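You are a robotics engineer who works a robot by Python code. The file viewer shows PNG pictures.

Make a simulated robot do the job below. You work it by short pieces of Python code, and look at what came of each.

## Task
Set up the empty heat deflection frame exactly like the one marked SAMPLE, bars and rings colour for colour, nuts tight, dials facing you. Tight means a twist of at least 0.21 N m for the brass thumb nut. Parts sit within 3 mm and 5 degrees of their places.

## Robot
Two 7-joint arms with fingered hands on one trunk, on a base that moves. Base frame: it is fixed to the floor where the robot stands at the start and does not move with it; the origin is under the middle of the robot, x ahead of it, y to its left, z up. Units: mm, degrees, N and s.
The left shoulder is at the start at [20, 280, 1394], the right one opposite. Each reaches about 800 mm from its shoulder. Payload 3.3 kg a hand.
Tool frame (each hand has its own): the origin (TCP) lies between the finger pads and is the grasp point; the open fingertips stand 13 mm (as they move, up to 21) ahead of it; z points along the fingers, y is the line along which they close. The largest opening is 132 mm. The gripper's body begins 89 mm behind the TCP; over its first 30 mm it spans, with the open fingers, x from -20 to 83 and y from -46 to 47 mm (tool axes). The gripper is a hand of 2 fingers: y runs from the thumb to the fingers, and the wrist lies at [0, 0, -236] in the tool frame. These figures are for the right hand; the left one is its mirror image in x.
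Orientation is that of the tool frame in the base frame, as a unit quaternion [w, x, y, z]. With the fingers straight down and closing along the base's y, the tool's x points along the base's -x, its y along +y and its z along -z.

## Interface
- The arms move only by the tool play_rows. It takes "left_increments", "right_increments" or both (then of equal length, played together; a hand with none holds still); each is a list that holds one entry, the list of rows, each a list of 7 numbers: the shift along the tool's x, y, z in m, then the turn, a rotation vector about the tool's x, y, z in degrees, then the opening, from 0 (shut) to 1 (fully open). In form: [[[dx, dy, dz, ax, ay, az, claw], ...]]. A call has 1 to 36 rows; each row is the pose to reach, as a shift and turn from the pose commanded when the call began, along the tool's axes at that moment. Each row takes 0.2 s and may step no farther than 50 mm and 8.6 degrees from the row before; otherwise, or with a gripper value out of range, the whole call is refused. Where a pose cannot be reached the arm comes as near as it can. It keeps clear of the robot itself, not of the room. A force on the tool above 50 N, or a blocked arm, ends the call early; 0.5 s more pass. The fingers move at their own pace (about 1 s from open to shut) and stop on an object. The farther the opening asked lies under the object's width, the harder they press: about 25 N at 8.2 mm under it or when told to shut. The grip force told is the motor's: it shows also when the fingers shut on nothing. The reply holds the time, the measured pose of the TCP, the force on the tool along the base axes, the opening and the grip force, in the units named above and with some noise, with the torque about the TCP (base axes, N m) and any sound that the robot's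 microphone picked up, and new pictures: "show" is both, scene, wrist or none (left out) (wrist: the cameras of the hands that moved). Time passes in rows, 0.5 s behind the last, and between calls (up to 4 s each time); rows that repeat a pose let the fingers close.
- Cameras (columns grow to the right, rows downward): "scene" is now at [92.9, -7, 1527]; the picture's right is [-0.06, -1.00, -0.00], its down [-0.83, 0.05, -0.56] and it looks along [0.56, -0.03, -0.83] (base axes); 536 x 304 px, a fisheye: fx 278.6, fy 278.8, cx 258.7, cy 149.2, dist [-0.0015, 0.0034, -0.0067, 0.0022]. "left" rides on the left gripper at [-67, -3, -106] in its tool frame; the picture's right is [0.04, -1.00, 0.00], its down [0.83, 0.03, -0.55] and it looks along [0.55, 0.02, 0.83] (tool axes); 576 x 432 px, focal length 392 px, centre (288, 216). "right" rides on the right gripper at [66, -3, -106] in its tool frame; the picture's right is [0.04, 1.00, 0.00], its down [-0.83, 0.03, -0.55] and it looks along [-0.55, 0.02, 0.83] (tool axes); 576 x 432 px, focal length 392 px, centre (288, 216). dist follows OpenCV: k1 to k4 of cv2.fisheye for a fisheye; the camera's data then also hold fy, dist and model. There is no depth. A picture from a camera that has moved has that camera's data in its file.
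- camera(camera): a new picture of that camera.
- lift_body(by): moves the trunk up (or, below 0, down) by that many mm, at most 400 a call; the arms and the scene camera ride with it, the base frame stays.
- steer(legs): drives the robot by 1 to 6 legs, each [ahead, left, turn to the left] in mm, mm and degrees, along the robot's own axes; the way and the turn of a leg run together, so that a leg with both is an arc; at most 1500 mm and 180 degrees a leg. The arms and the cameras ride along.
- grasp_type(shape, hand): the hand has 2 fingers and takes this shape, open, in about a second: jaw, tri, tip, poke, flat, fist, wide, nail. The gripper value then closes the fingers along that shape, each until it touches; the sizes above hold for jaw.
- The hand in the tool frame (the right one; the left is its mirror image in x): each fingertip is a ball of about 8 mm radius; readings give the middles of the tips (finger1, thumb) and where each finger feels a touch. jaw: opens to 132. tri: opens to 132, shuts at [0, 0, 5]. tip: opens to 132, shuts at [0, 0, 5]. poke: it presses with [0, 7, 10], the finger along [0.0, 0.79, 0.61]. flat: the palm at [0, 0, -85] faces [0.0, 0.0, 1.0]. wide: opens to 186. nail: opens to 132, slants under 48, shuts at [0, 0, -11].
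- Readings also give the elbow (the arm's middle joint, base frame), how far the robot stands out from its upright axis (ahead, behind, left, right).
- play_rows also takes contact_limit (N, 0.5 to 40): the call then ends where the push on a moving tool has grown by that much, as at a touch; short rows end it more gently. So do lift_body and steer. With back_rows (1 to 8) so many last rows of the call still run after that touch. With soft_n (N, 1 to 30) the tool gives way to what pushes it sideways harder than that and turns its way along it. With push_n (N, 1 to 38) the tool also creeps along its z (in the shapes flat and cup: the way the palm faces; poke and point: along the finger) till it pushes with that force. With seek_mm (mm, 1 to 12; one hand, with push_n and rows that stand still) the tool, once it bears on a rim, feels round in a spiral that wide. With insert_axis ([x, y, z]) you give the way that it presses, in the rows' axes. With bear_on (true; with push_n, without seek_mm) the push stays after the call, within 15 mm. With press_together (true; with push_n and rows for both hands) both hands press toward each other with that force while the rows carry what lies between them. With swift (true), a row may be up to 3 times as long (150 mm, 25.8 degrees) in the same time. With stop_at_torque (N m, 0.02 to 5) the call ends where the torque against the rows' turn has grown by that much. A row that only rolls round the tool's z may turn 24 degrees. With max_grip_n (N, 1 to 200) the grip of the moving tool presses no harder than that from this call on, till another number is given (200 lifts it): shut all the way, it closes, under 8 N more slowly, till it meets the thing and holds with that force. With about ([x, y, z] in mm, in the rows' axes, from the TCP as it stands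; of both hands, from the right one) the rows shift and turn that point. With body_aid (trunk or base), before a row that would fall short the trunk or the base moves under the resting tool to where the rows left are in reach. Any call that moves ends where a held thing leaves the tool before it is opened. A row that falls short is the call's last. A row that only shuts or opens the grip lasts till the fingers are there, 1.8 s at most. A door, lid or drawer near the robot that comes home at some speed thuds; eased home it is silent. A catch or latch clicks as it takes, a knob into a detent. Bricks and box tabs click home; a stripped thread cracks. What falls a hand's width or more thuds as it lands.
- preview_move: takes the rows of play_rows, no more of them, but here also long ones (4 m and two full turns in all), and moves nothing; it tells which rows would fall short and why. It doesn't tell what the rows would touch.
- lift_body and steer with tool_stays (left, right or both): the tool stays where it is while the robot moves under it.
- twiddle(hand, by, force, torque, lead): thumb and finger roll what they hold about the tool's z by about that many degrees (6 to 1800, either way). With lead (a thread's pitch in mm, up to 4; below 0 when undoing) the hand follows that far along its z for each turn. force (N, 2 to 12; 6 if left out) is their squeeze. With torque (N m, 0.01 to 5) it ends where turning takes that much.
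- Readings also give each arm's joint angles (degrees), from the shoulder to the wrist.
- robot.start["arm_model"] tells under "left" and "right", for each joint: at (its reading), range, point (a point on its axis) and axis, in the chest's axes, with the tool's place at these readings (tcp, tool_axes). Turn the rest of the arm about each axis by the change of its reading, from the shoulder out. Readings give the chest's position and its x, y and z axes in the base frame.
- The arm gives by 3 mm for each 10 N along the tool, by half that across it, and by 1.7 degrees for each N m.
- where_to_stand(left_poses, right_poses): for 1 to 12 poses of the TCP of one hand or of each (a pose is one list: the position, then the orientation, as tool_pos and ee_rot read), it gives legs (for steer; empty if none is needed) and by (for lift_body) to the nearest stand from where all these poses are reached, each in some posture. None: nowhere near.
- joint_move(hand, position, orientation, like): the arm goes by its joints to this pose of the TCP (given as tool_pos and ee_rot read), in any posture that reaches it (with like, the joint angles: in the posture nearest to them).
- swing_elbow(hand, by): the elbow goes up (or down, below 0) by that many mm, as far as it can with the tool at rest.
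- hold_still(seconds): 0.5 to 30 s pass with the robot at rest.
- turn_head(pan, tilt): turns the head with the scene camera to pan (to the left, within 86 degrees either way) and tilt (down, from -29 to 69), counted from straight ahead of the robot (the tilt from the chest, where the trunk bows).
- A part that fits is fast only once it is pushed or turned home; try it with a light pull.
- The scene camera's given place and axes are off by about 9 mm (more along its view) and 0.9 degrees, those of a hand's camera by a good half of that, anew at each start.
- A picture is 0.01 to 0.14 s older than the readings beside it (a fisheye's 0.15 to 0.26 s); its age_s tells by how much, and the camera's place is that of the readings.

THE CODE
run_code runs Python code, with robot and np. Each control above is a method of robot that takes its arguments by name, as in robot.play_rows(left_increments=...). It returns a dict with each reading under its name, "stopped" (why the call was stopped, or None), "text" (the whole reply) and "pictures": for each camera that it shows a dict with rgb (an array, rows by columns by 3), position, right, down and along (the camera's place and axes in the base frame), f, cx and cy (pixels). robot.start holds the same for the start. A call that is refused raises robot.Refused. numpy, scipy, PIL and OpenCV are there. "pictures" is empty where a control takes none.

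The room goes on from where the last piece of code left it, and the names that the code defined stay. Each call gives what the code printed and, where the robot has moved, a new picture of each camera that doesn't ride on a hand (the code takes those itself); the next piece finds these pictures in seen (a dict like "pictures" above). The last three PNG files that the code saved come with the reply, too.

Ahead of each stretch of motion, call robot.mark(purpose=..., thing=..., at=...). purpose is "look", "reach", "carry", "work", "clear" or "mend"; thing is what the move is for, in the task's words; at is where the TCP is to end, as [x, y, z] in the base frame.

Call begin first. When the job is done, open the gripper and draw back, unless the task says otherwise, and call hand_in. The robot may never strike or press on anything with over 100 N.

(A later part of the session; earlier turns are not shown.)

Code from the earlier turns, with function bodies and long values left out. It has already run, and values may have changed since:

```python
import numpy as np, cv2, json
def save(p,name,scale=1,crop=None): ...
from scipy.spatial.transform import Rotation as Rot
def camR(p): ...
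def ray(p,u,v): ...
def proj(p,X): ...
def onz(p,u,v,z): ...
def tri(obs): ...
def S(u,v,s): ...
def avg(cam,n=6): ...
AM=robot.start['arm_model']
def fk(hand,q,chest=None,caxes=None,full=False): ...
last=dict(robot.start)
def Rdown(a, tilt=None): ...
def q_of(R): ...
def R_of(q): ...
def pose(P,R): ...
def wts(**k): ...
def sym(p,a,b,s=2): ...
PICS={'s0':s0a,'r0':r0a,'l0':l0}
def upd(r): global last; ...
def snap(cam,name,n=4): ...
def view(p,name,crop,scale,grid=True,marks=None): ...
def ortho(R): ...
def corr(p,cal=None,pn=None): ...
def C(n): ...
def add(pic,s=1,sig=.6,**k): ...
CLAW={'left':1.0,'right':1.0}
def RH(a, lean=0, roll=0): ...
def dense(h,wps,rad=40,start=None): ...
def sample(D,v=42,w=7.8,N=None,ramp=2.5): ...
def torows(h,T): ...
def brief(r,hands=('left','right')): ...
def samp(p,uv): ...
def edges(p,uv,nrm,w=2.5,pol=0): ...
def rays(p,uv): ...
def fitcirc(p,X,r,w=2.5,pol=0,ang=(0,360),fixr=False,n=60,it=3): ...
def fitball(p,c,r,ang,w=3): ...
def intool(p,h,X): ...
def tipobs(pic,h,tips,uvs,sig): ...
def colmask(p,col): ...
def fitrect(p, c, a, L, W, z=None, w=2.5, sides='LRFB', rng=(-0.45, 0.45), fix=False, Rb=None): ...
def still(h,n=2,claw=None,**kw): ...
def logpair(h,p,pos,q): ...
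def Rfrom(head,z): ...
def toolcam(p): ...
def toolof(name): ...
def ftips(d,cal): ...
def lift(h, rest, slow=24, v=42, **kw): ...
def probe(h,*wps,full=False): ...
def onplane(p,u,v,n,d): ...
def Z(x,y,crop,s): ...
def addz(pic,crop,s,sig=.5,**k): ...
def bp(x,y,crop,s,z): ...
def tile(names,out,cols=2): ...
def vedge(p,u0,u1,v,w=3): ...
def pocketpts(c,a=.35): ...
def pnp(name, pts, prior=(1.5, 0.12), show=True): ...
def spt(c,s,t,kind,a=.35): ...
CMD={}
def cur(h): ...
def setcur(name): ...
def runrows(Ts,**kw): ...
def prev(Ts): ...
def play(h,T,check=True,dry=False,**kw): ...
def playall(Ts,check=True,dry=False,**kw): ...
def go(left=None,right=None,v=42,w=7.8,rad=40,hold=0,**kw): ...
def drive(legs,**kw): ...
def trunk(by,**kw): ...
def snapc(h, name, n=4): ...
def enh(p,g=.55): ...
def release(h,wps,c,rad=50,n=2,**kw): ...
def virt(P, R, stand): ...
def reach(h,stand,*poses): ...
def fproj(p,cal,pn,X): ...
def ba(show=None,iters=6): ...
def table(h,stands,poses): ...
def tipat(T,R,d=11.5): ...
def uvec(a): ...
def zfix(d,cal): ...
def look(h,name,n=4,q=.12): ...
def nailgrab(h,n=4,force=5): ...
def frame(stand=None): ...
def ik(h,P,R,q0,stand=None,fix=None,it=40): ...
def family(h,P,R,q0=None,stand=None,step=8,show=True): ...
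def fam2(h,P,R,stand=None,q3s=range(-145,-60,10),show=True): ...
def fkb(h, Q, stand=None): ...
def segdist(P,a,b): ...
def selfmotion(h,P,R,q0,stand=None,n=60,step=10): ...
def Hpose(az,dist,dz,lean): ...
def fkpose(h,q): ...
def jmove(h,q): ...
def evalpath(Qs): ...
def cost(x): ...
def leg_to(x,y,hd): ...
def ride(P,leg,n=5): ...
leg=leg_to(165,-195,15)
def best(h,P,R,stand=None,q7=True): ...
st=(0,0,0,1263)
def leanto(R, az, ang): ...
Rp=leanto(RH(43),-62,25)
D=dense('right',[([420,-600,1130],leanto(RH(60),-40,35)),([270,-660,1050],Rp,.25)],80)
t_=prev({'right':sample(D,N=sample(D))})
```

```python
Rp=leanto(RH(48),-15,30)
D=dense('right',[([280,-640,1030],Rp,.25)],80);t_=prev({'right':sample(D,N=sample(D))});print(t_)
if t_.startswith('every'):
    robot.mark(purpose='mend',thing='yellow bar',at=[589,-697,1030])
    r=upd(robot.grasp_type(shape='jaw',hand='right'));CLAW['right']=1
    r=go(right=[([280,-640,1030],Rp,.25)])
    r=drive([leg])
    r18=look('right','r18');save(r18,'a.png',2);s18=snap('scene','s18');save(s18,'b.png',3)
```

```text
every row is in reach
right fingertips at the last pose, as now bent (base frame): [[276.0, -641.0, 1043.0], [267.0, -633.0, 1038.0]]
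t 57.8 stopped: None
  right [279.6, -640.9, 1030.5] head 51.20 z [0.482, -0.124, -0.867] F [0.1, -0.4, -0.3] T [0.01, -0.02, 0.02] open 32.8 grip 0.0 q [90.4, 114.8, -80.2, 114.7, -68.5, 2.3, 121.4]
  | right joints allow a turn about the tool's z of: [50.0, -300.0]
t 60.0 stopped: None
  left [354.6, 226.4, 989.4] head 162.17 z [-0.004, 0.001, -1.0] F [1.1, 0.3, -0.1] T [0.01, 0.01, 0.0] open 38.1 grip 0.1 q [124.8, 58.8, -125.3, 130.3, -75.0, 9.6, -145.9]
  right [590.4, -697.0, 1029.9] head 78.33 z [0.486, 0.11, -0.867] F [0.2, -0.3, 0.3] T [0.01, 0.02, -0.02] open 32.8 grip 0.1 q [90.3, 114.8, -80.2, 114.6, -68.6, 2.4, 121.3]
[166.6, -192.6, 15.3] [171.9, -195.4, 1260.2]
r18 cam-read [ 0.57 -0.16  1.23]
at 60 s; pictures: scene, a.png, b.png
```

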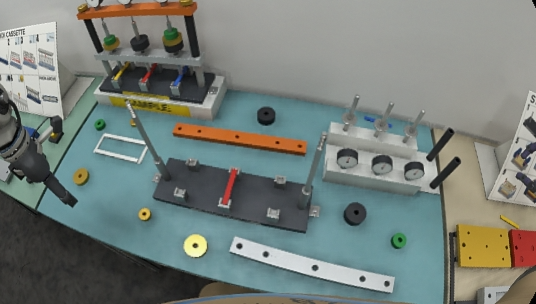

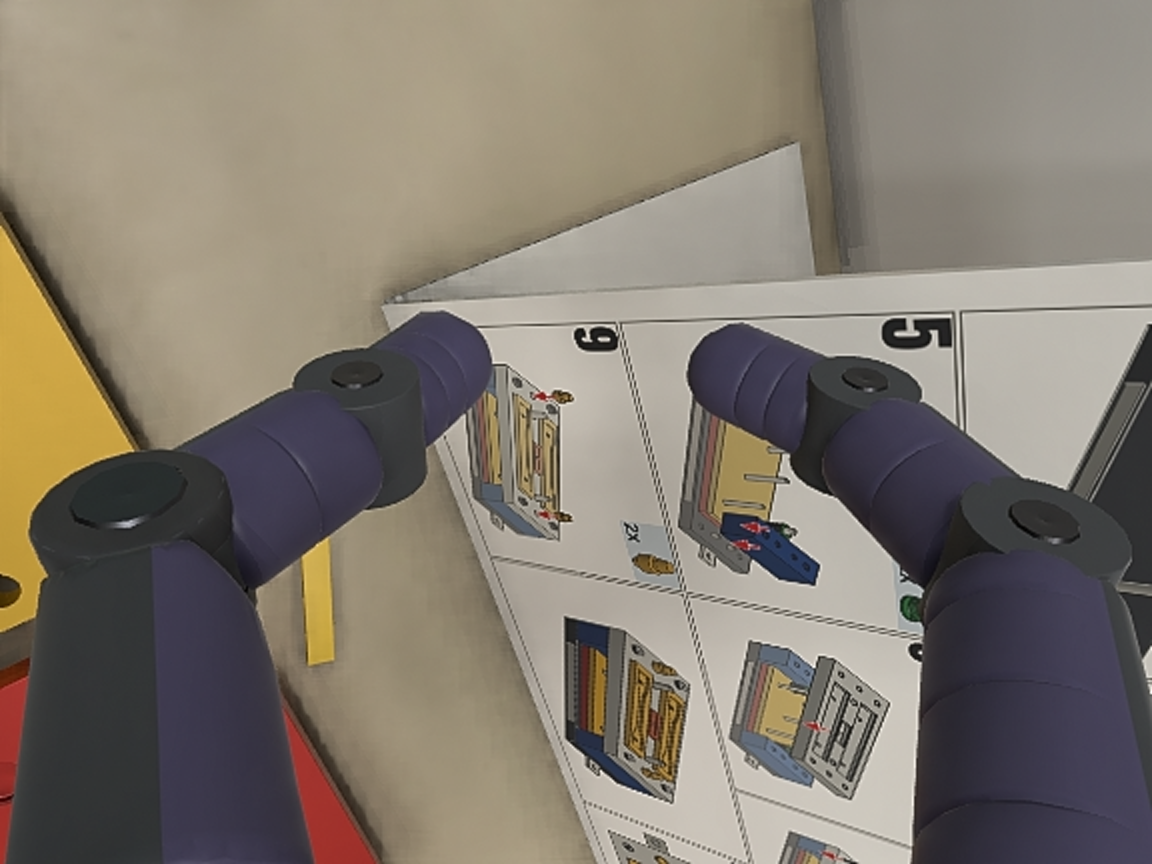

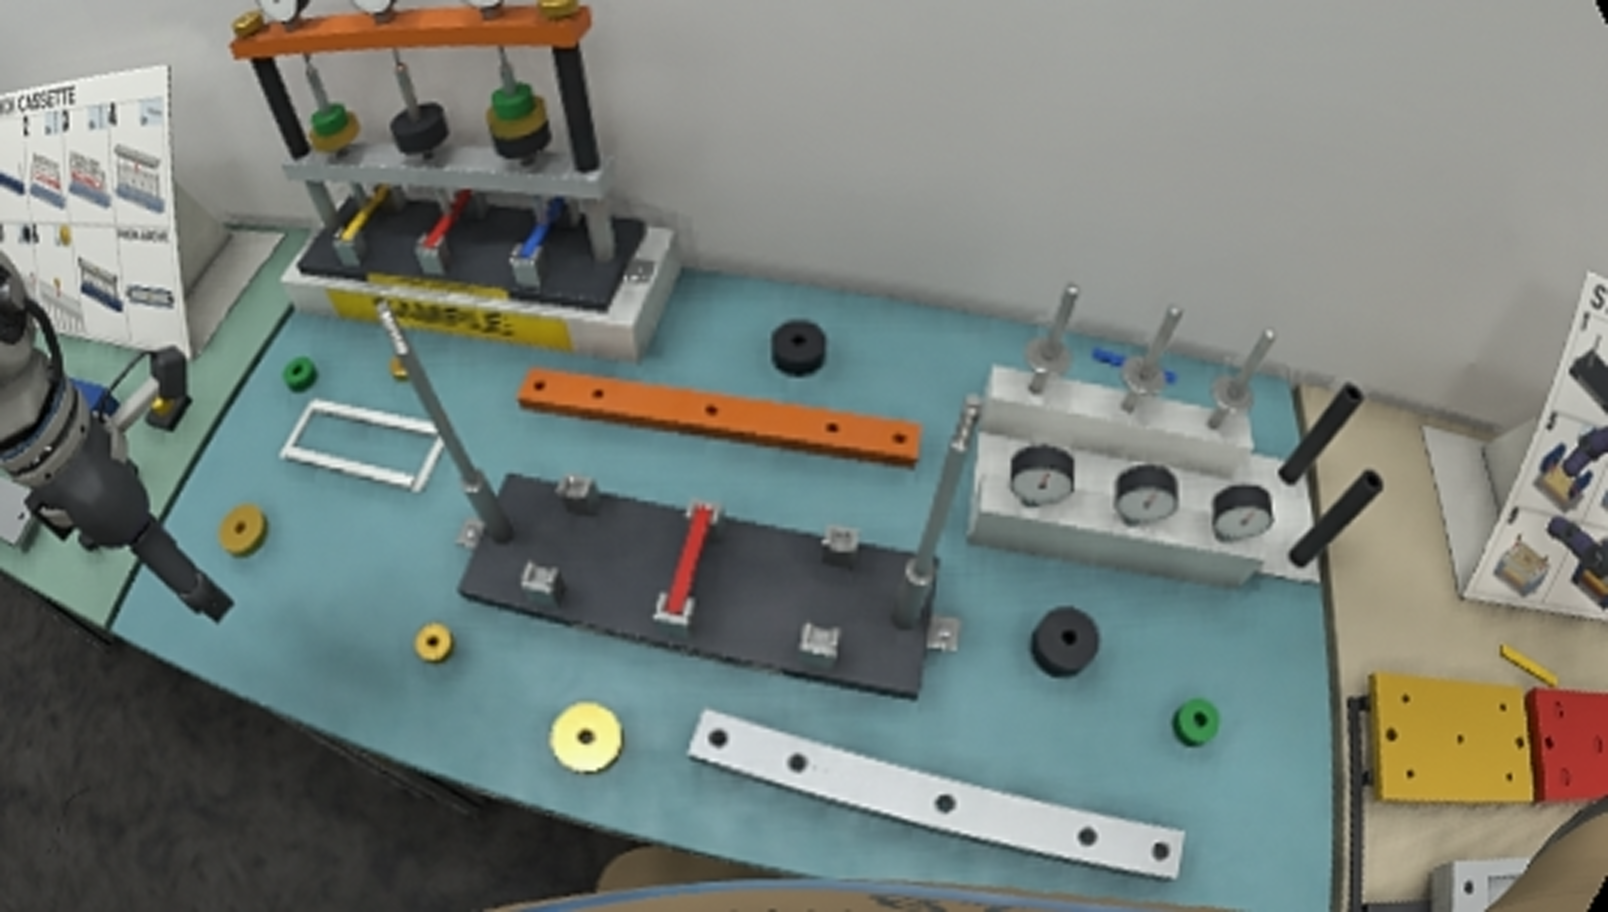

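```python
tc=toolcam(r18);print(last['right_fingertips'])
for nm,uv,x in[('t distal',(352,373),10.5),('t mid',(126,494),13),('f distal',(863,378),10),('f mid',(1043,521),12)]: print('jaw33',nm,onplane(tc,*S(*uv,2),[1,0,0],x))
for nm,uv,x in[('t distal',(364,383),10.5),('t mid',(115,497),13),('f distal',(812,395),10),('f mid',(1052,522),12)]: print('nail3',nm,onplane(tc,*S(*uv,2),[1,0,0],x))
for nm,uv,x in[('t distal',(78,371),10.5),('f distal',(1092,405),10)]: print('jaw132',nm,onplane(tc,*S(*uv,2),[1,0,0],x))
add('s18',3,sig=.7,sv1=(717,737),sv2=(797,763),sv3=(945,803),sv4=(1088,836),sv5=(1160,851),yelM=(586,736),nutF=(432,641),yelL=(240,527),greenL=(297,371),or1=(538,385),or2=(598,393),or3=(711,410),or4=(832,427),or5=(899,438),blackB=(798,340),blackR=(1069,637),greenR=(1199,719),slF=(1372,480),slB=(1353,392),rod1=(1072,290),rod2=(1174,312),rod3=(1269,335),dial1=(1043,483),dial2=(1148,503),dial3=(1246,521),postL=(383,306),yel2A=(1502,650),yel2B=(1555,683),cardFL=(1461,596),yelpl=(1527,685))
add('r18',2,yel2B=(320.5,663),cardFL=(382,304))
addz('r16',(120,270),9,yel2A=(152,416),yel2B=(807,275));addz('r17',(120,330),9,yel2A=(270,236))
ba(['yel2','or','black','dial','rod','post','card'])
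p=C('s18');print('blue',onz(p,*S(1093,354,3),864),onz(p,*S(1176,379,3),864),onz(C('r17'),*S(405,20,2),862))
p=C('r18');print('beige back edge',onz(p,*S(812,10,2),860),onz(p,*S(838,250,2),860),'card foot',onz(p,*S(580,800,2),860),onz(p,*S(385,310,2),860))
```

```text
[[-0.2, 23.4, 5.4], [0.1, -25.2, 4.7]]
jaw33 t distal [ 10.5  -33.61 -17.36]
jaw33 t mid [ 13.   -48.93 -47.64]
jaw33 f distal [ 10.    37.63 -13.1 ]
jaw33 f mid [ 12.    45.97 -46.52]
nail3 t distal [ 10.5  -31.45 -19.91]
nail3 t mid [ 13.   -49.77 -48.16]
nail3 f distal [ 10.    28.96 -18.35]
nail3 f mid [ 12.    46.88 -46.65]
jaw132 t distal [ 10.5  -69.09 -19.22]
jaw132 f distal [ 10.    67.79 -18.58]
cost img 105/616 extra 7.1/26 prior 37.1
scene [ 2.73 -2.13  0.48  0.22 -0.79 -0.61] +- [1.23 1.74 0.85 0.16 0.1  0.07]
left [ 1.38 -0.87  1.51 -0.58  0.03  0.08] +- [0.33 0.49 0.56 0.1  0.1  0.09]
right [-2.85  4.89 -3.   -0.1   0.25  0.19] +- [0.33 0.5  0.54 0.09 0.07 0.08]
blackB [713.75 -89.41 879.5 ] +- [1.91 0.89 2.05]
blackR [ 496.76 -324.52  879.08] +- [0.7  0.5  1.18]
cardFL [ 592.56 -712.83  864.91] +- [0.81 1.13 2.65]
cardTL [ 747.59 -717.62 1120.84] +- [9.17 9.65 6.81]
dial1 [ 571.96 -283.11  942.76] +- [1.46 0.8  1.73]
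dial2 [ 572.27 -358.08  943.63] +- [1.21 0.65 1.48]
dial3 [ 573.59 -432.85  942.61] +- [1.23 0.54 1.6 ]
or1 [623.83 108.42 878.08] +- [3.93 1.71 5.64]
or2 [628.35  57.09 874.7 ] +- [4.1  1.3  5.58]
or3 [629.47 -37.97 878.48] +- [3.82 0.84 5.37]
or4 [ 634.92 -133.03  875.3 ] +- [1.32 0.79 1.62]
or5 [ 637.67 -184.7   875.06] +- [1.24 0.68 1.54]
postL [ 489.32   83.04 1114.85] +- [0.58 0.6  1.27]
rod1 [ 680.71 -281.35 1018.06] +- [1.27 0.66 1.22]
rod2 [ 681.81 -356.25 1017.2 ] +- [1.32 0.67 1.27]
rod3 [ 682.39 -431.46 1017.7 ] +- [1.4  0.72 1.35]
yel2A [ 547.27 -761.63  861.33] +- [0.65 1.16 2.39]
yel2B [ 520.63 -836.9   861.84] +- [0.65 1.69 2.77]
blue [ 773.79 -343.24  864.  ] [ 764.81 -422.81  864.  ] [ 766.36 -423.26  862.  ]
beige back edge [ 801.38 -663.2   860.  ] [ 802.75 -765.82  860.  ] card foot [ 598.78 -987.4   860.  ] [ 593.58 -716.4   860.  ]
at 60 s; pictures: none, as the robot has not moved
```

```python
YB=np.array([533.9,-798.5,864]);G=YB+24*uvec(70.4)+1.0*uvec(-19.6);G[2]=873
robot.mark(purpose='mend',thing='yellow bar',at=list(G))
R=RH(70.4)
r=go(right=[(G+[0,8,75],leanto(R,10,14),.17),(G+[0,0,38],R,18/132),(G+[0,0,24],R,18/132)],v=30,rad=[40,6])
r19=look('right','r19');save(r19,'a.png',2);print(last['right_fingertips'])
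print(fitrect(C('r19'),YB,70.4,80,10,w=6))
```

```text
t 62.1 stopped: None
  right [541.7, -775.6, 895.3] head 70.30 z [-0.003, 0.0, -1.0] F [0.0, 0.7, 0.0] T [0.02, -0.02, 0.0] open 17.8 grip 0.0 q [73.7, 93.4, -89.8, 77.8, -73.7, 4.5, 110.1]
  | right joints allow a turn about the tool's z of: [60.0, -280.0]
r19 cam-cmd [ 0.2   0.24 -0.54] read-cmd [-1.19  0.63 -1.7 ] rot [ 0.    0.16 -0.1 ]
[[0.0, 16.9, 5.4], [-0.1, -18.4, 4.6]]
(array([ 534.47, -797.35,   70.42,   79.83,    9.65]), 0.06, {'L': 40, 'R': 40, 'F': 10, 'B': 10})
at 62 s; pictures: scene, a.png
```

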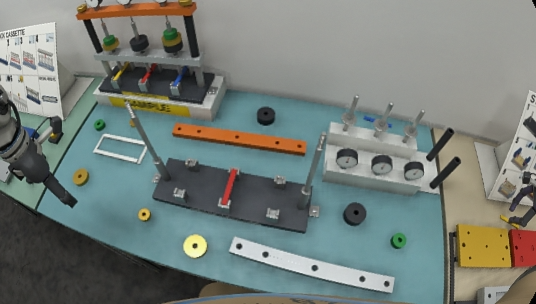

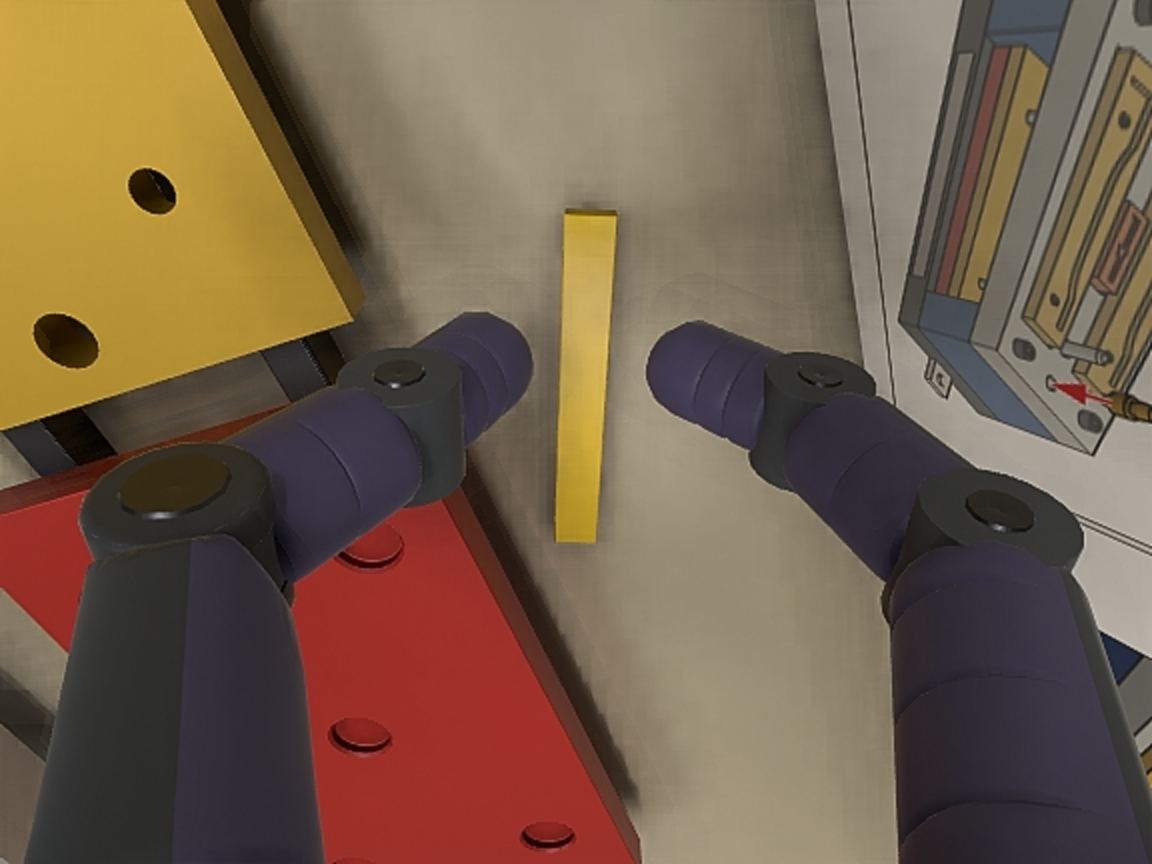

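```python
p=C('r19');P,R=cur('right');tc=toolcam(r19)
print('thumb joint',onplane(tc,*S(399,373,2),[1,0,0],10.5))
for uv in((352,321),(190,0),(447,505),(622,860)): print(R.T@(onz(p,*S(*uv,2),882)-P),onz(p,*S(*uv,2),882))
```

```text
thumb joint [ 10.5  -27.38 -16.77]
[  2.67 -41.91  14.63] [ 504.21 -759.39  882.  ]
[ 51.19 -58.63  14.63] [ 504.82 -708.08  882.  ]
[-37.87 -27.5   14.63] [ 504.11 -802.42  882.  ]
[-172.64   17.89   14.64] [ 501.42 -944.61  882.  ]
at 62 s; pictures: none, as the robot has not moved
```

```python
P,R=cur('right')
r=go(right=[([P[0],P[1],874],R)],v=5,contact_limit=3)
r=nailgrab('right',3,6);print(last['right_fingertips'])
r20=look('right','r20');save(r20,'a.png',2);print(CMD['right'][0])
```

```text
t 64.3 stopped: stopped in row 7 (right hand): the force on the tool changed by as much as was asked; the commanded pose now lies on the row's line, as far along as the tool got
  right [541.2, -774.1, 876.4] head 70.30 z [0.0, 0.0, -1.0] F [-0.3, -0.7, -0.1] T [-0.05, 0.0, -0.01] open 17.8 grip 0.2 q [70.8, 92.2, -92.6, 77.3, -68.1, 5.5, 111.1]
  | right joints allow a turn about the tool's z of: [60.0, -280.0]
  | stopped in row 7 (right hand): the force on the tool changed by as much as was asked; the commanded pose now lies on the row's line, as far along as the tool got
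t 65.9 stopped: None
  right [540.9, -774.3, 876.6] head 70.30 z [0.0, 0.0, -1.0] F [-0.4, 0.6, 2.8] T [0.03, 0.01, 0.02] open 0.0 grip 4.9 q [70.7, 92.1, -92.6, 77.0, -68.0, 5.6, 111.0]
  | left_mean force: [0.12, -0.05, -0.25]
  | right_mean force: [0.04, -0.09, 2.61]
  | right_touch: [[-0.3, 5.2, 10.6], [-0.3, -5.2, 11.3]]
  | right joints allow a turn about the tool's z of: [60.0, -280.0]
[[0.1, 9.4, 6.0], [-0.1, -8.5, 5.2]]
r20 cam-read [ 1.53 -1.08 -2.34]
[ 542.05 -775.11  874.84]
at 66 s; pictures: scene, a.png
```

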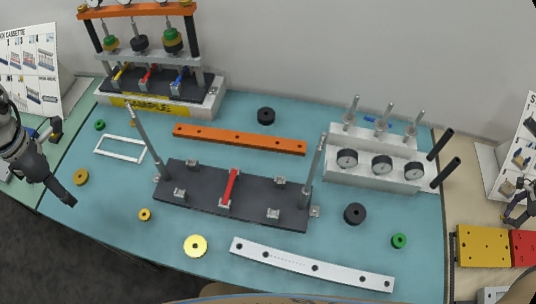

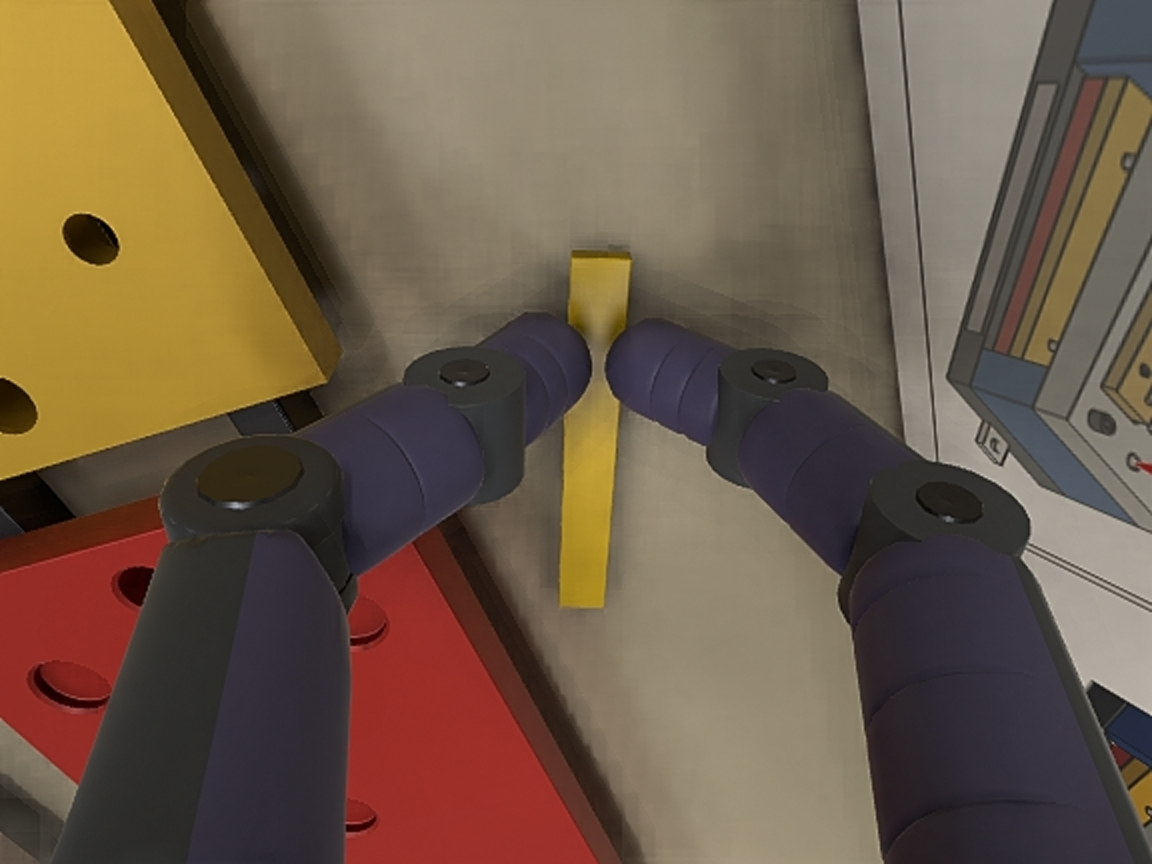

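```python
P,R=cur('right')
robot.mark(purpose='mend',thing='yellow bar',at=[579,-642,875])
r=go(right=[([579,-642,P[2]],R)],v=11,push_n=2.5)
r21=look('right','r21');save(r21,'a.png',2);print(CMD['right'][0],last['right_fingertips'])
```

```text
t 69.3 stopped: None
  right [579.2, -642.7, 874.7] head 70.30 z [0.0, 0.0, -1.0] F [0.8, -0.5, 0.8] T [-0.03, 0.02, -0.01] open 0.8 grip 6.1 q [71.7, 82.0, -87.4, 95.9, -74.0, -4.3, 138.2]
  | right joints allow a turn about the tool's z of: [30.0, -310.0]
r21 cam-read [ 1.63 -0.08  0.72]
[ 580.42 -642.76  875.24] [[0.3, 5.9, 4.0], [-0.4, -6.1, 4.3]]
at 69 s; pictures: scene, a.png
```

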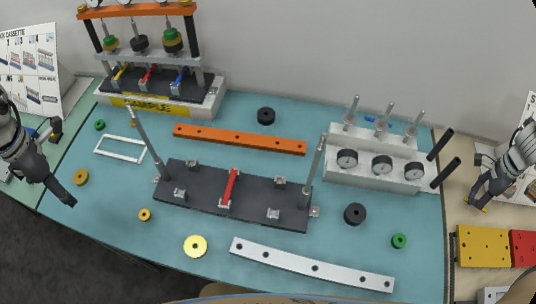

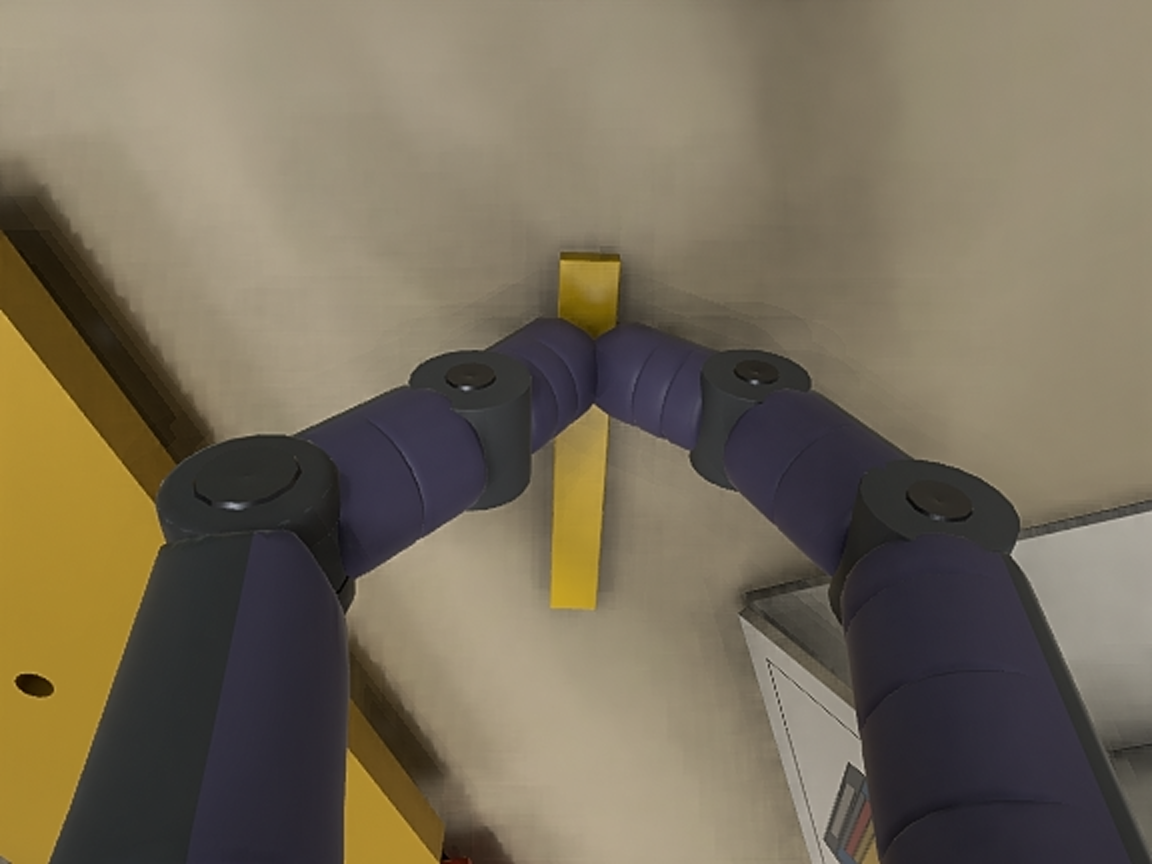

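```python
yb=fitrect(C('r21'),[571.5,-665.5,864],70.4,80,10,w=6);print(yb)
YB=np.r_[yb[0][:2],864];a=yb[0][2]
P,R=cur('right');G=YB+3*uvec(a);G[2]=868
robot.mark(purpose='mend',thing='yellow bar',at=[G[0],G[1],858])
r=go(right=[(P+[0,0,28],R,.1)],v=20)
r=upd(robot.grasp_type(shape='nail',hand='right'));CLAW['right']=1
D=dense('right',[(P+[-1,-3,27],R,.35),([G[0],G[1],890],RH(a),20/132),(G,RH(a),20/132)],6);T=sample(D,v=16,N=sample(D,v=16))
r=play('right',T)
r22=look('right','r22');save(r22,'a.png',2);print(fitrect(C('r22'),YB,a,80,10,w=6),CMD['right'][0])
view(PICS['r16'],'b.png',(380,0,576,130),7)
```

```text
(array([ 571.55, -664.24,   70.54,   79.54,    9.71]), 0.04, {'L': 29, 'R': 31, 'F': 10, 'B': 10})
t 70.4 stopped: None
  right [578.7, -643.1, 901.9] head 70.21 z [0.002, 0.001, -1.0] F [-0.5, 0.6, 1.0] T [0.01, 0.0, 0.01] open 13.4 grip 0.1 q [74.8, 83.4, -84.5, 98.0, -79.9, -3.3, 139.2]
  | right joints allow a turn about the tool's z of: [30.0, -310.0]
t 74.9 stopped: None
  right [570.2, -660.5, 866.9] head 70.21 z [0.0, 0.0, -1.0] F [0.2, 0.1, 0.4] T [0.01, 0.03, -0.01] open 27.1 grip 3.7 q [69.1, 84.3, -87.6, 94.5, -71.0, -3.6, 134.5]
  | right joints allow a turn about the tool's z of: [30.0, -300.0]
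r22 cam-cmd [ 0.18 -0.4  -1.09] read-cmd [-2.35  0.91 -1.1 ] rot [-0.09 -0.02 -0.24]
(array([ 571.45, -664.28,   70.52,   80.08,    9.7 ]), 0.03, {'L': 40, 'R': 40, 'F': 10, 'B': 10}) [ 572.29 -661.45  867.37]
at 75 s; pictures: scene, a.png, b.png
```

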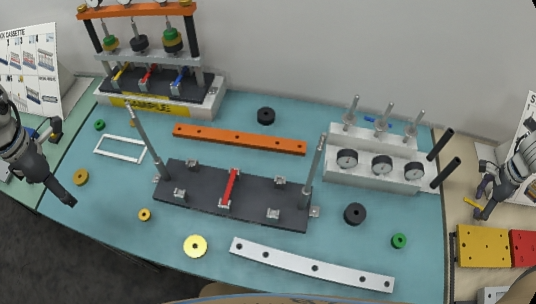

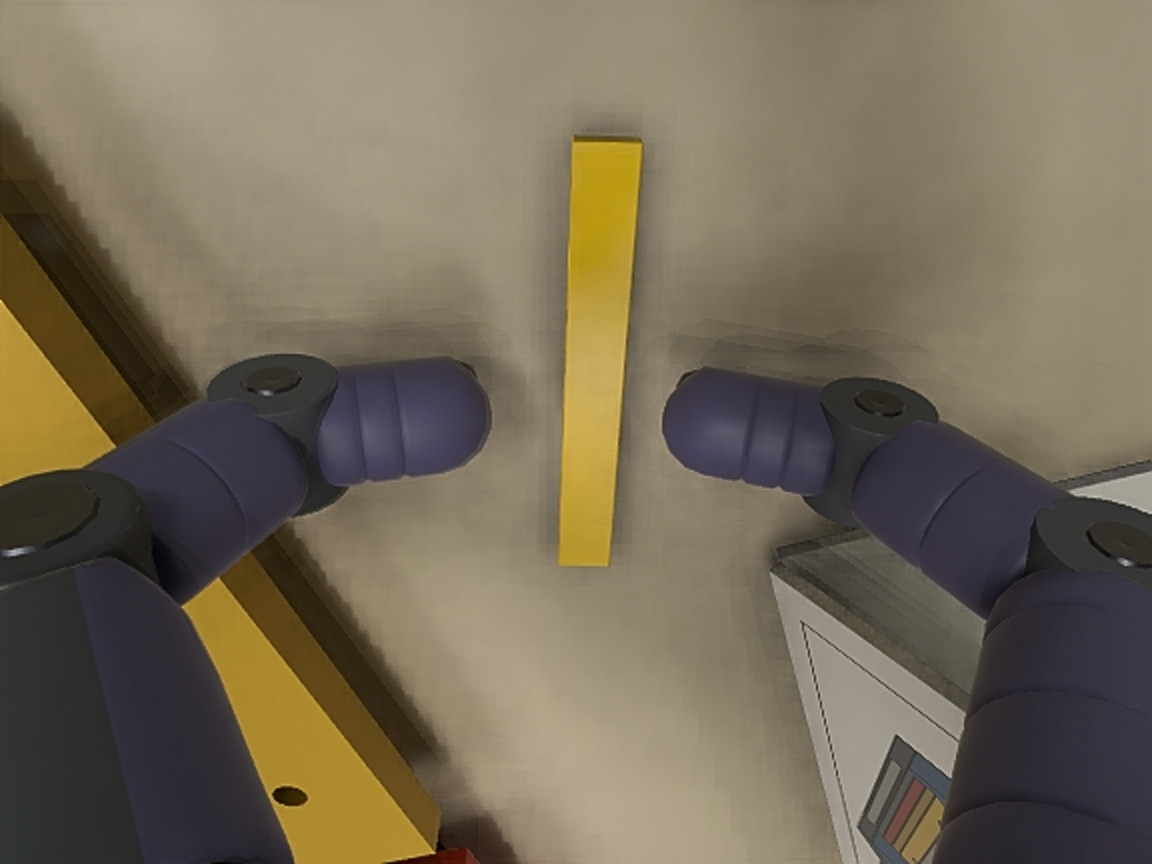

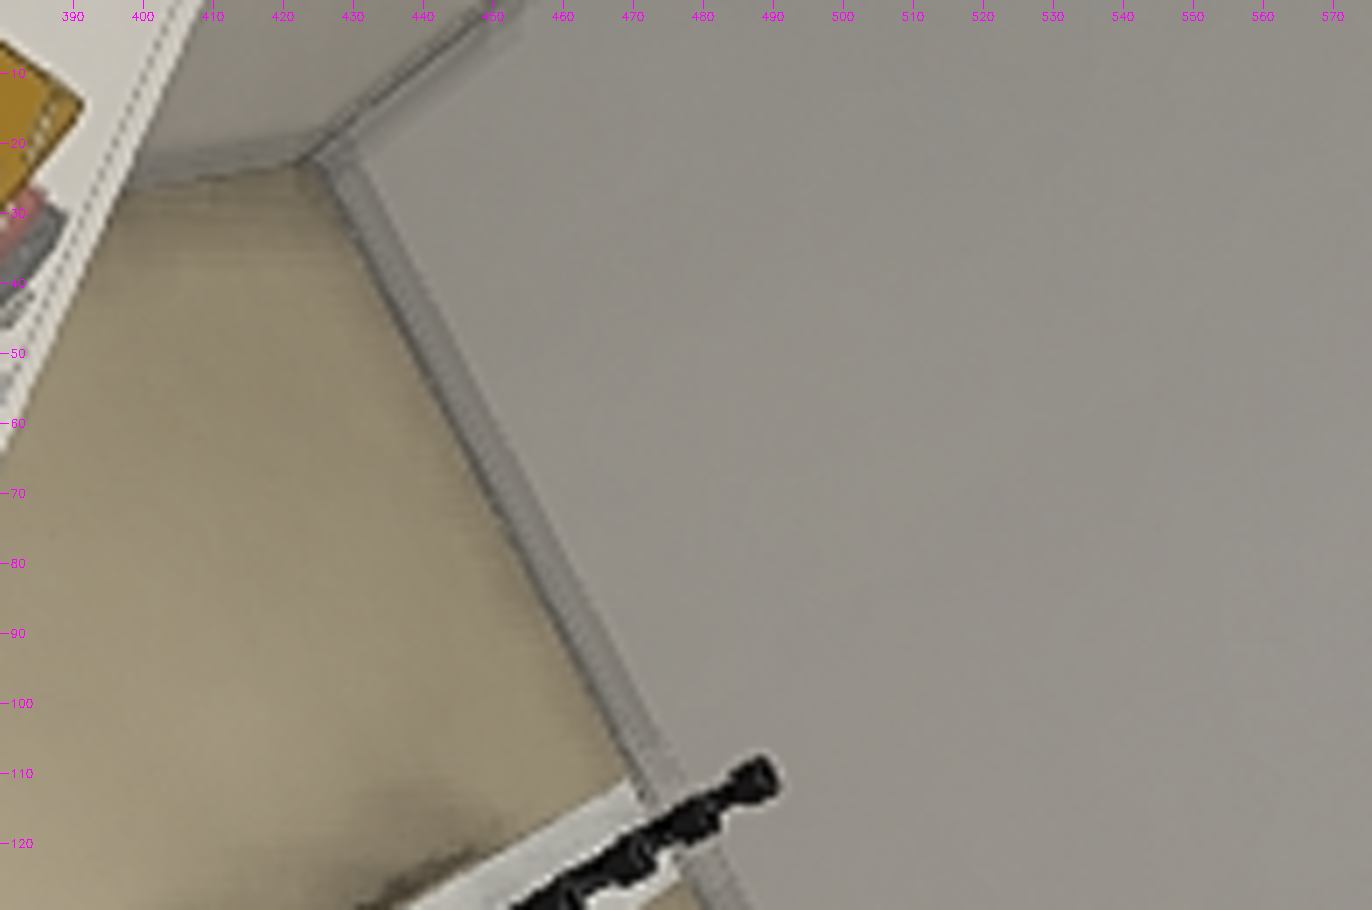

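```python
G=np.array([571.45,-664.28,0])+3*uvec(70.5);G[2]=859.5
r=go(right=[(G,RH(70.5),19/132)],v=5)
r=nailgrab('right',5,5);print(last['right_fingertips'])
r23=look('right','r23');save(r23,'a.png',2);print(CMD['right'][0],fitrect(C('r23'),YB,70.5,80,10,w=6))
```

```text
t 76.3 stopped: None
  right [570.6, -662.5, 858.3] head 70.88 z [-0.001, 0.002, -1.0] F [0.2, 0.6, -0.1] T [0.0, -0.03, 0.0] open 18.9 grip 0.1 q [68.0, 83.6, -88.1, 93.4, -69.5, -3.7, 133.6]
  | right joints allow a turn about the tool's z of: [40.0, -300.0]
t 78.2 stopped: None
  right [571.0, -660.8, 855.9] head 70.88 z [0.002, 0.001, -1.0] F [0.7, -0.1, 3.4] T [0.0, 0.0, -0.02] open 5.8 grip 4.9 q [67.8, 83.4, -88.2, 93.3, -69.2, -3.8, 133.6]
  | left_mean force: [0.07, 0.04, -0.03]
  | right_mean force: [0.11, -0.06, 2.23]
  | right_touch: [[-0.3, 6.0, -5.6], [-0.1, -5.8, -5.9]]
  | right joints allow a turn about the tool's z of: [40.0, -300.0]
[[0.3, 9.6, -10.9], [0.8, -11.8, -10.6]]
r23 cam-read [0.98 0.16 0.9 ]
[ 571.73 -660.68  856.57] (array([ 570.17, -662.61,   70.67,   78.82,    9.62]), 0.04, {'L': 34, 'R': 35, 'F': 10, 'B': 10})
at 78 s; pictures: scene, a.png
```

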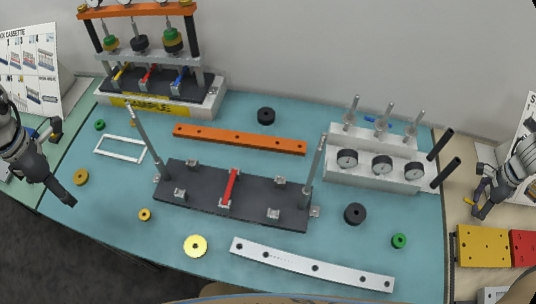

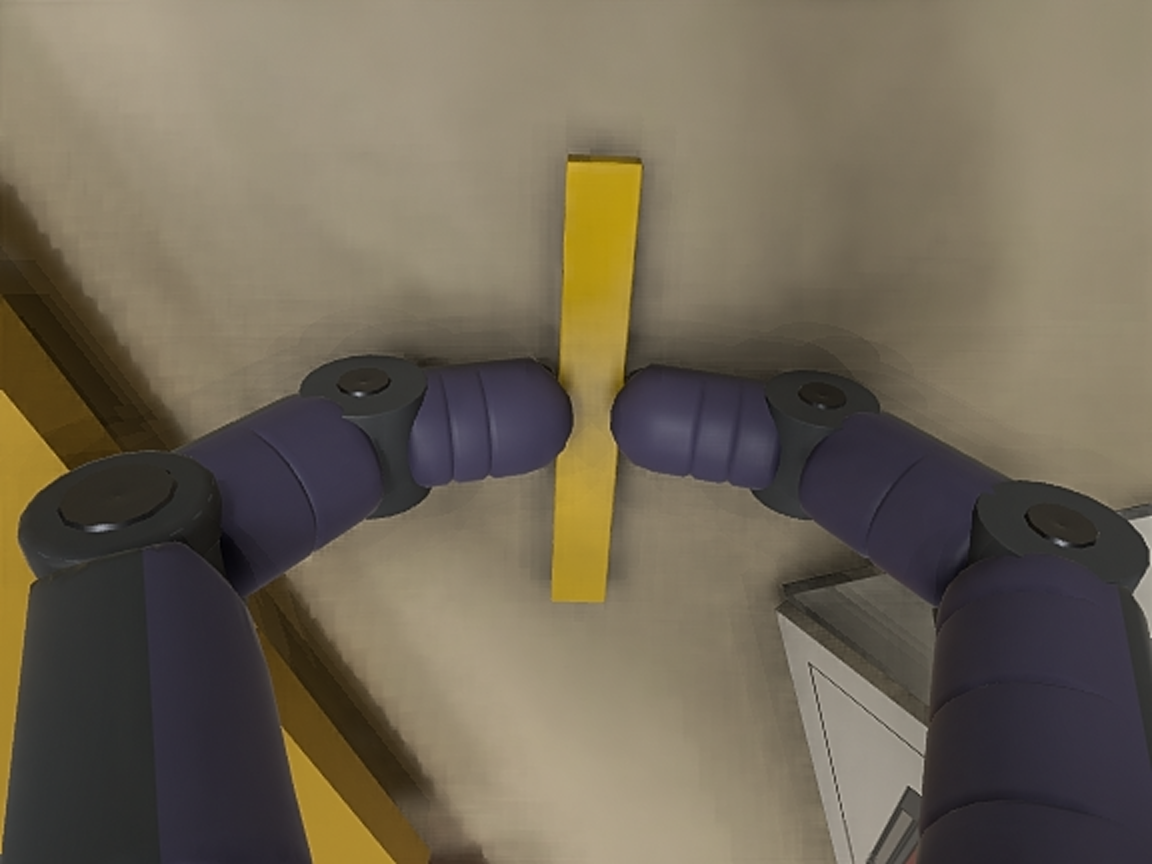

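```python
robot.mark(purpose='carry',thing='yellow bar',at=[487,31.7,903])
P,R=cur('right')
r=lift('right',[(P+[0,0,45],R),([520,-635,925],RH(85))],v=22,rad=20)
r24=look('right','r24');save(r24,'a.png',2);print(last['right_fingertips'])
R1=RH(180.35,0,-25);print(R1[:,2])
for wps in([([440,-480,950],RH(130)),([410,-300,950],RH(170)),([410,-150,950],RH(180)),([487,0,950],R1),([487,31.7,903],R1)],[([440,-480,950],RH(130)),([410,-300,950],RH(170))],[([480,-450,1050],RH(130)),([490,-260,1140],RH(170)),([490,-130,1140],RH(180)),([487,0,980],R1),([487,31.7,903],R1)]):
    D=dense('right',wps,50);print(prev({'right':sample(D,N=sample(D))}).split('\n')[0][:330])
```

```text
t 80.4 stopped: None
  right [519.3, -636.2, 924.0] head 84.73 z [0.001, -0.004, -1.0] F [-0.7, -0.1, -0.1] T [-0.01, -0.04, -0.01] open 5.3 grip 5.0 q [73.3, 93.7, -81.2, 117.0, -81.8, -3.2, 133.8]
  | right_touch: [[-0.5, 4.5, -4.3], [-0.1, -6.2, -5.3]]
  | right joints allow a turn about the tool's z of: [40.0, -300.0]
r24 cam-cmd [ 1.2  -0.68  0.14] read-cmd [-0.7 -1.2 -1. ] rot [-0.22 -0.08 -0.3 ]
[[-0.2, 9.2, -11.2], [-0.7, -12.0, -12.7]]
[-0.    0.42 -0.91]
right hand would fall short: row 6, 7, 8, 9, 10, 11, 12, 13, 14, 15, 16, 17, 18, 19, 20, 21, 22 (row 6: joint 2, 4 at its end (1 is at the shoulder); short by 29.0 mm and 7.0 degrees; another posture of the arm reaches the last pose; with body_aid the robot looks for a place from which the rows are in reach)
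right hand would fall short: row 6, 7, 8, 9, 10, 11, 12, 13, 14 (row 6: joint 4 at its end (1 is at the shoulder); short by 24.0 mm and 6.0 degrees; another posture of the arm reaches the last pose; with body_aid the robot looks for a place from which the rows are in reach)
right hand would fall short: row 6, 7, 8, 11, 12, 13, 14, 15, 16, 17, 18, 19, 20, 21, 22, 23 (row 6: joint 2, 4 at its end (1 is at the shoulder); short by 11.0 mm and 2.0 degrees; another posture of the arm reaches the last pose; with body_aid the robot looks for a place from which the rows are in reach)
at 80 s; pictures: scene, a.png
```

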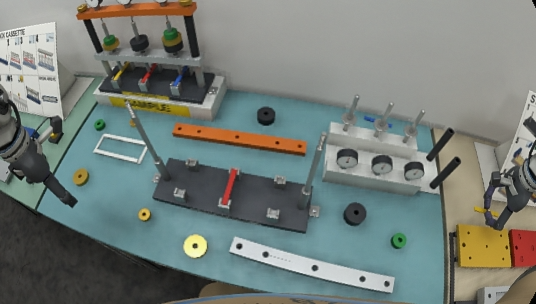

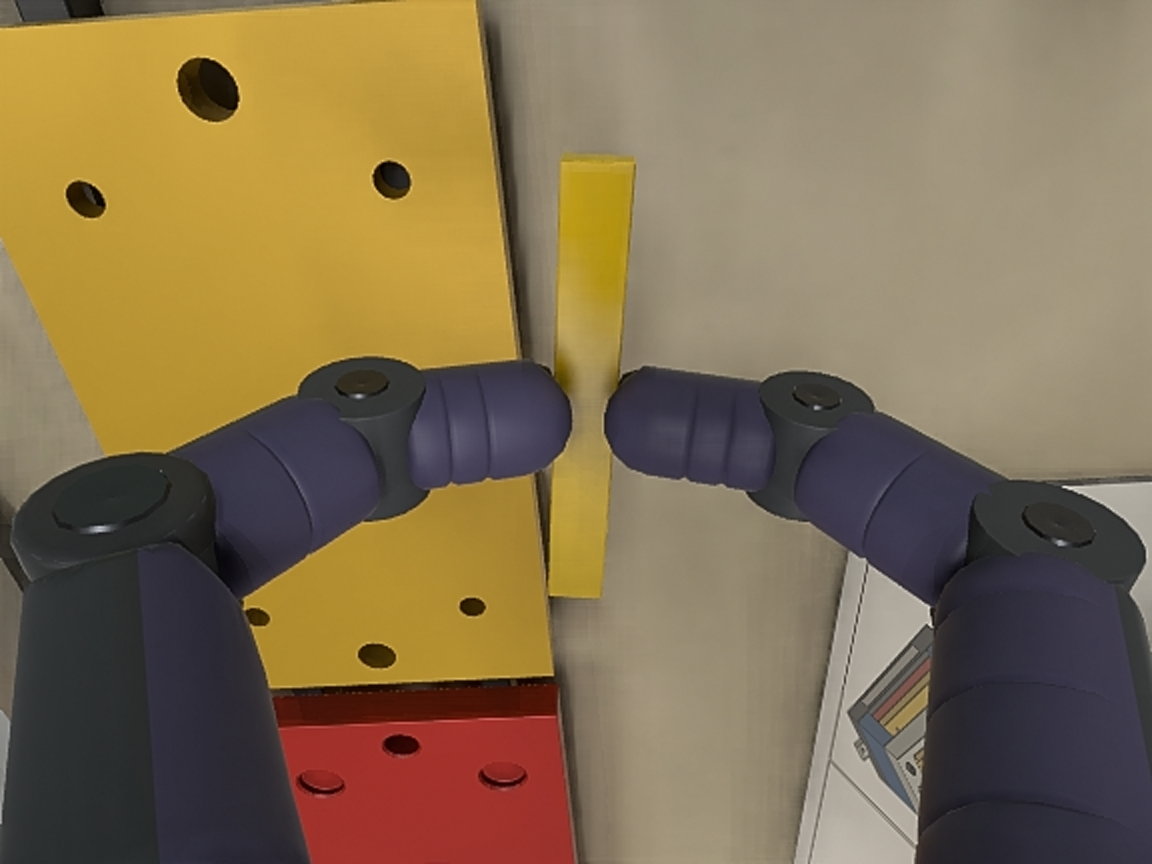

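```python
leg=leg_to(125,-55,10);print(leg,ride(last['right_tool_pos'],leg),ride(last['left_tool_pos'],leg))
r=drive([leg])
r25=look('right','r25');save(r25,'a.png',2)
for wps in([([450,-400,940],RH(120)),([440,-310,945],RH(160)),([410,-230,950],RH(180)),([420,-110,955],RH(180,0,-5)),([485,0,975],R1)],):
    D=dense('right',wps,50);print(prev({'right':sample(D,N=sample(D))}).split('\n')[0][:330])
```

```text
[-10.406453443989829, 143.2040912166725, -5.300000000000001] [[497.0, -610.0], [476.0, -584.0], [455.0, -557.0], [435.0, -529.0]] [[351.0, 257.0], [350.0, 287.0], [350.0, 316.0], [350.0, 346.0]]
t 81.8 stopped: None
  left [349.8, 341.2, 990.4] head 156.57 z [-0.004, 0.001, -1.0] F [0.1, 0.1, 0.7] T [0.02, 0.0, -0.01] open 38.1 grip 0.1 q [124.8, 58.8, -125.3, 130.4, -75.0, 9.6, -145.8]
  right [434.6, -533.2, 921.7] head 79.13 z [-0.003, 0.0, -1.0] F [-0.5, 0.6, -0.9] T [-0.02, 0.02, 0.0] open 5.3 grip 5.3 q [73.2, 93.6, -81.3, 116.7, -81.8, -3.1, 133.7]
  | right_touch: [[0.5, 4.0, -3.7], [0.0, -6.2, -4.5]]
[122.9, -58.1, 9.7] [129.9, -59.1, 1260.6]
r25 cam-read [2.09 1.09 1.5 ]
every row is in reach
at 82 s; pictures: scene, a.png
```

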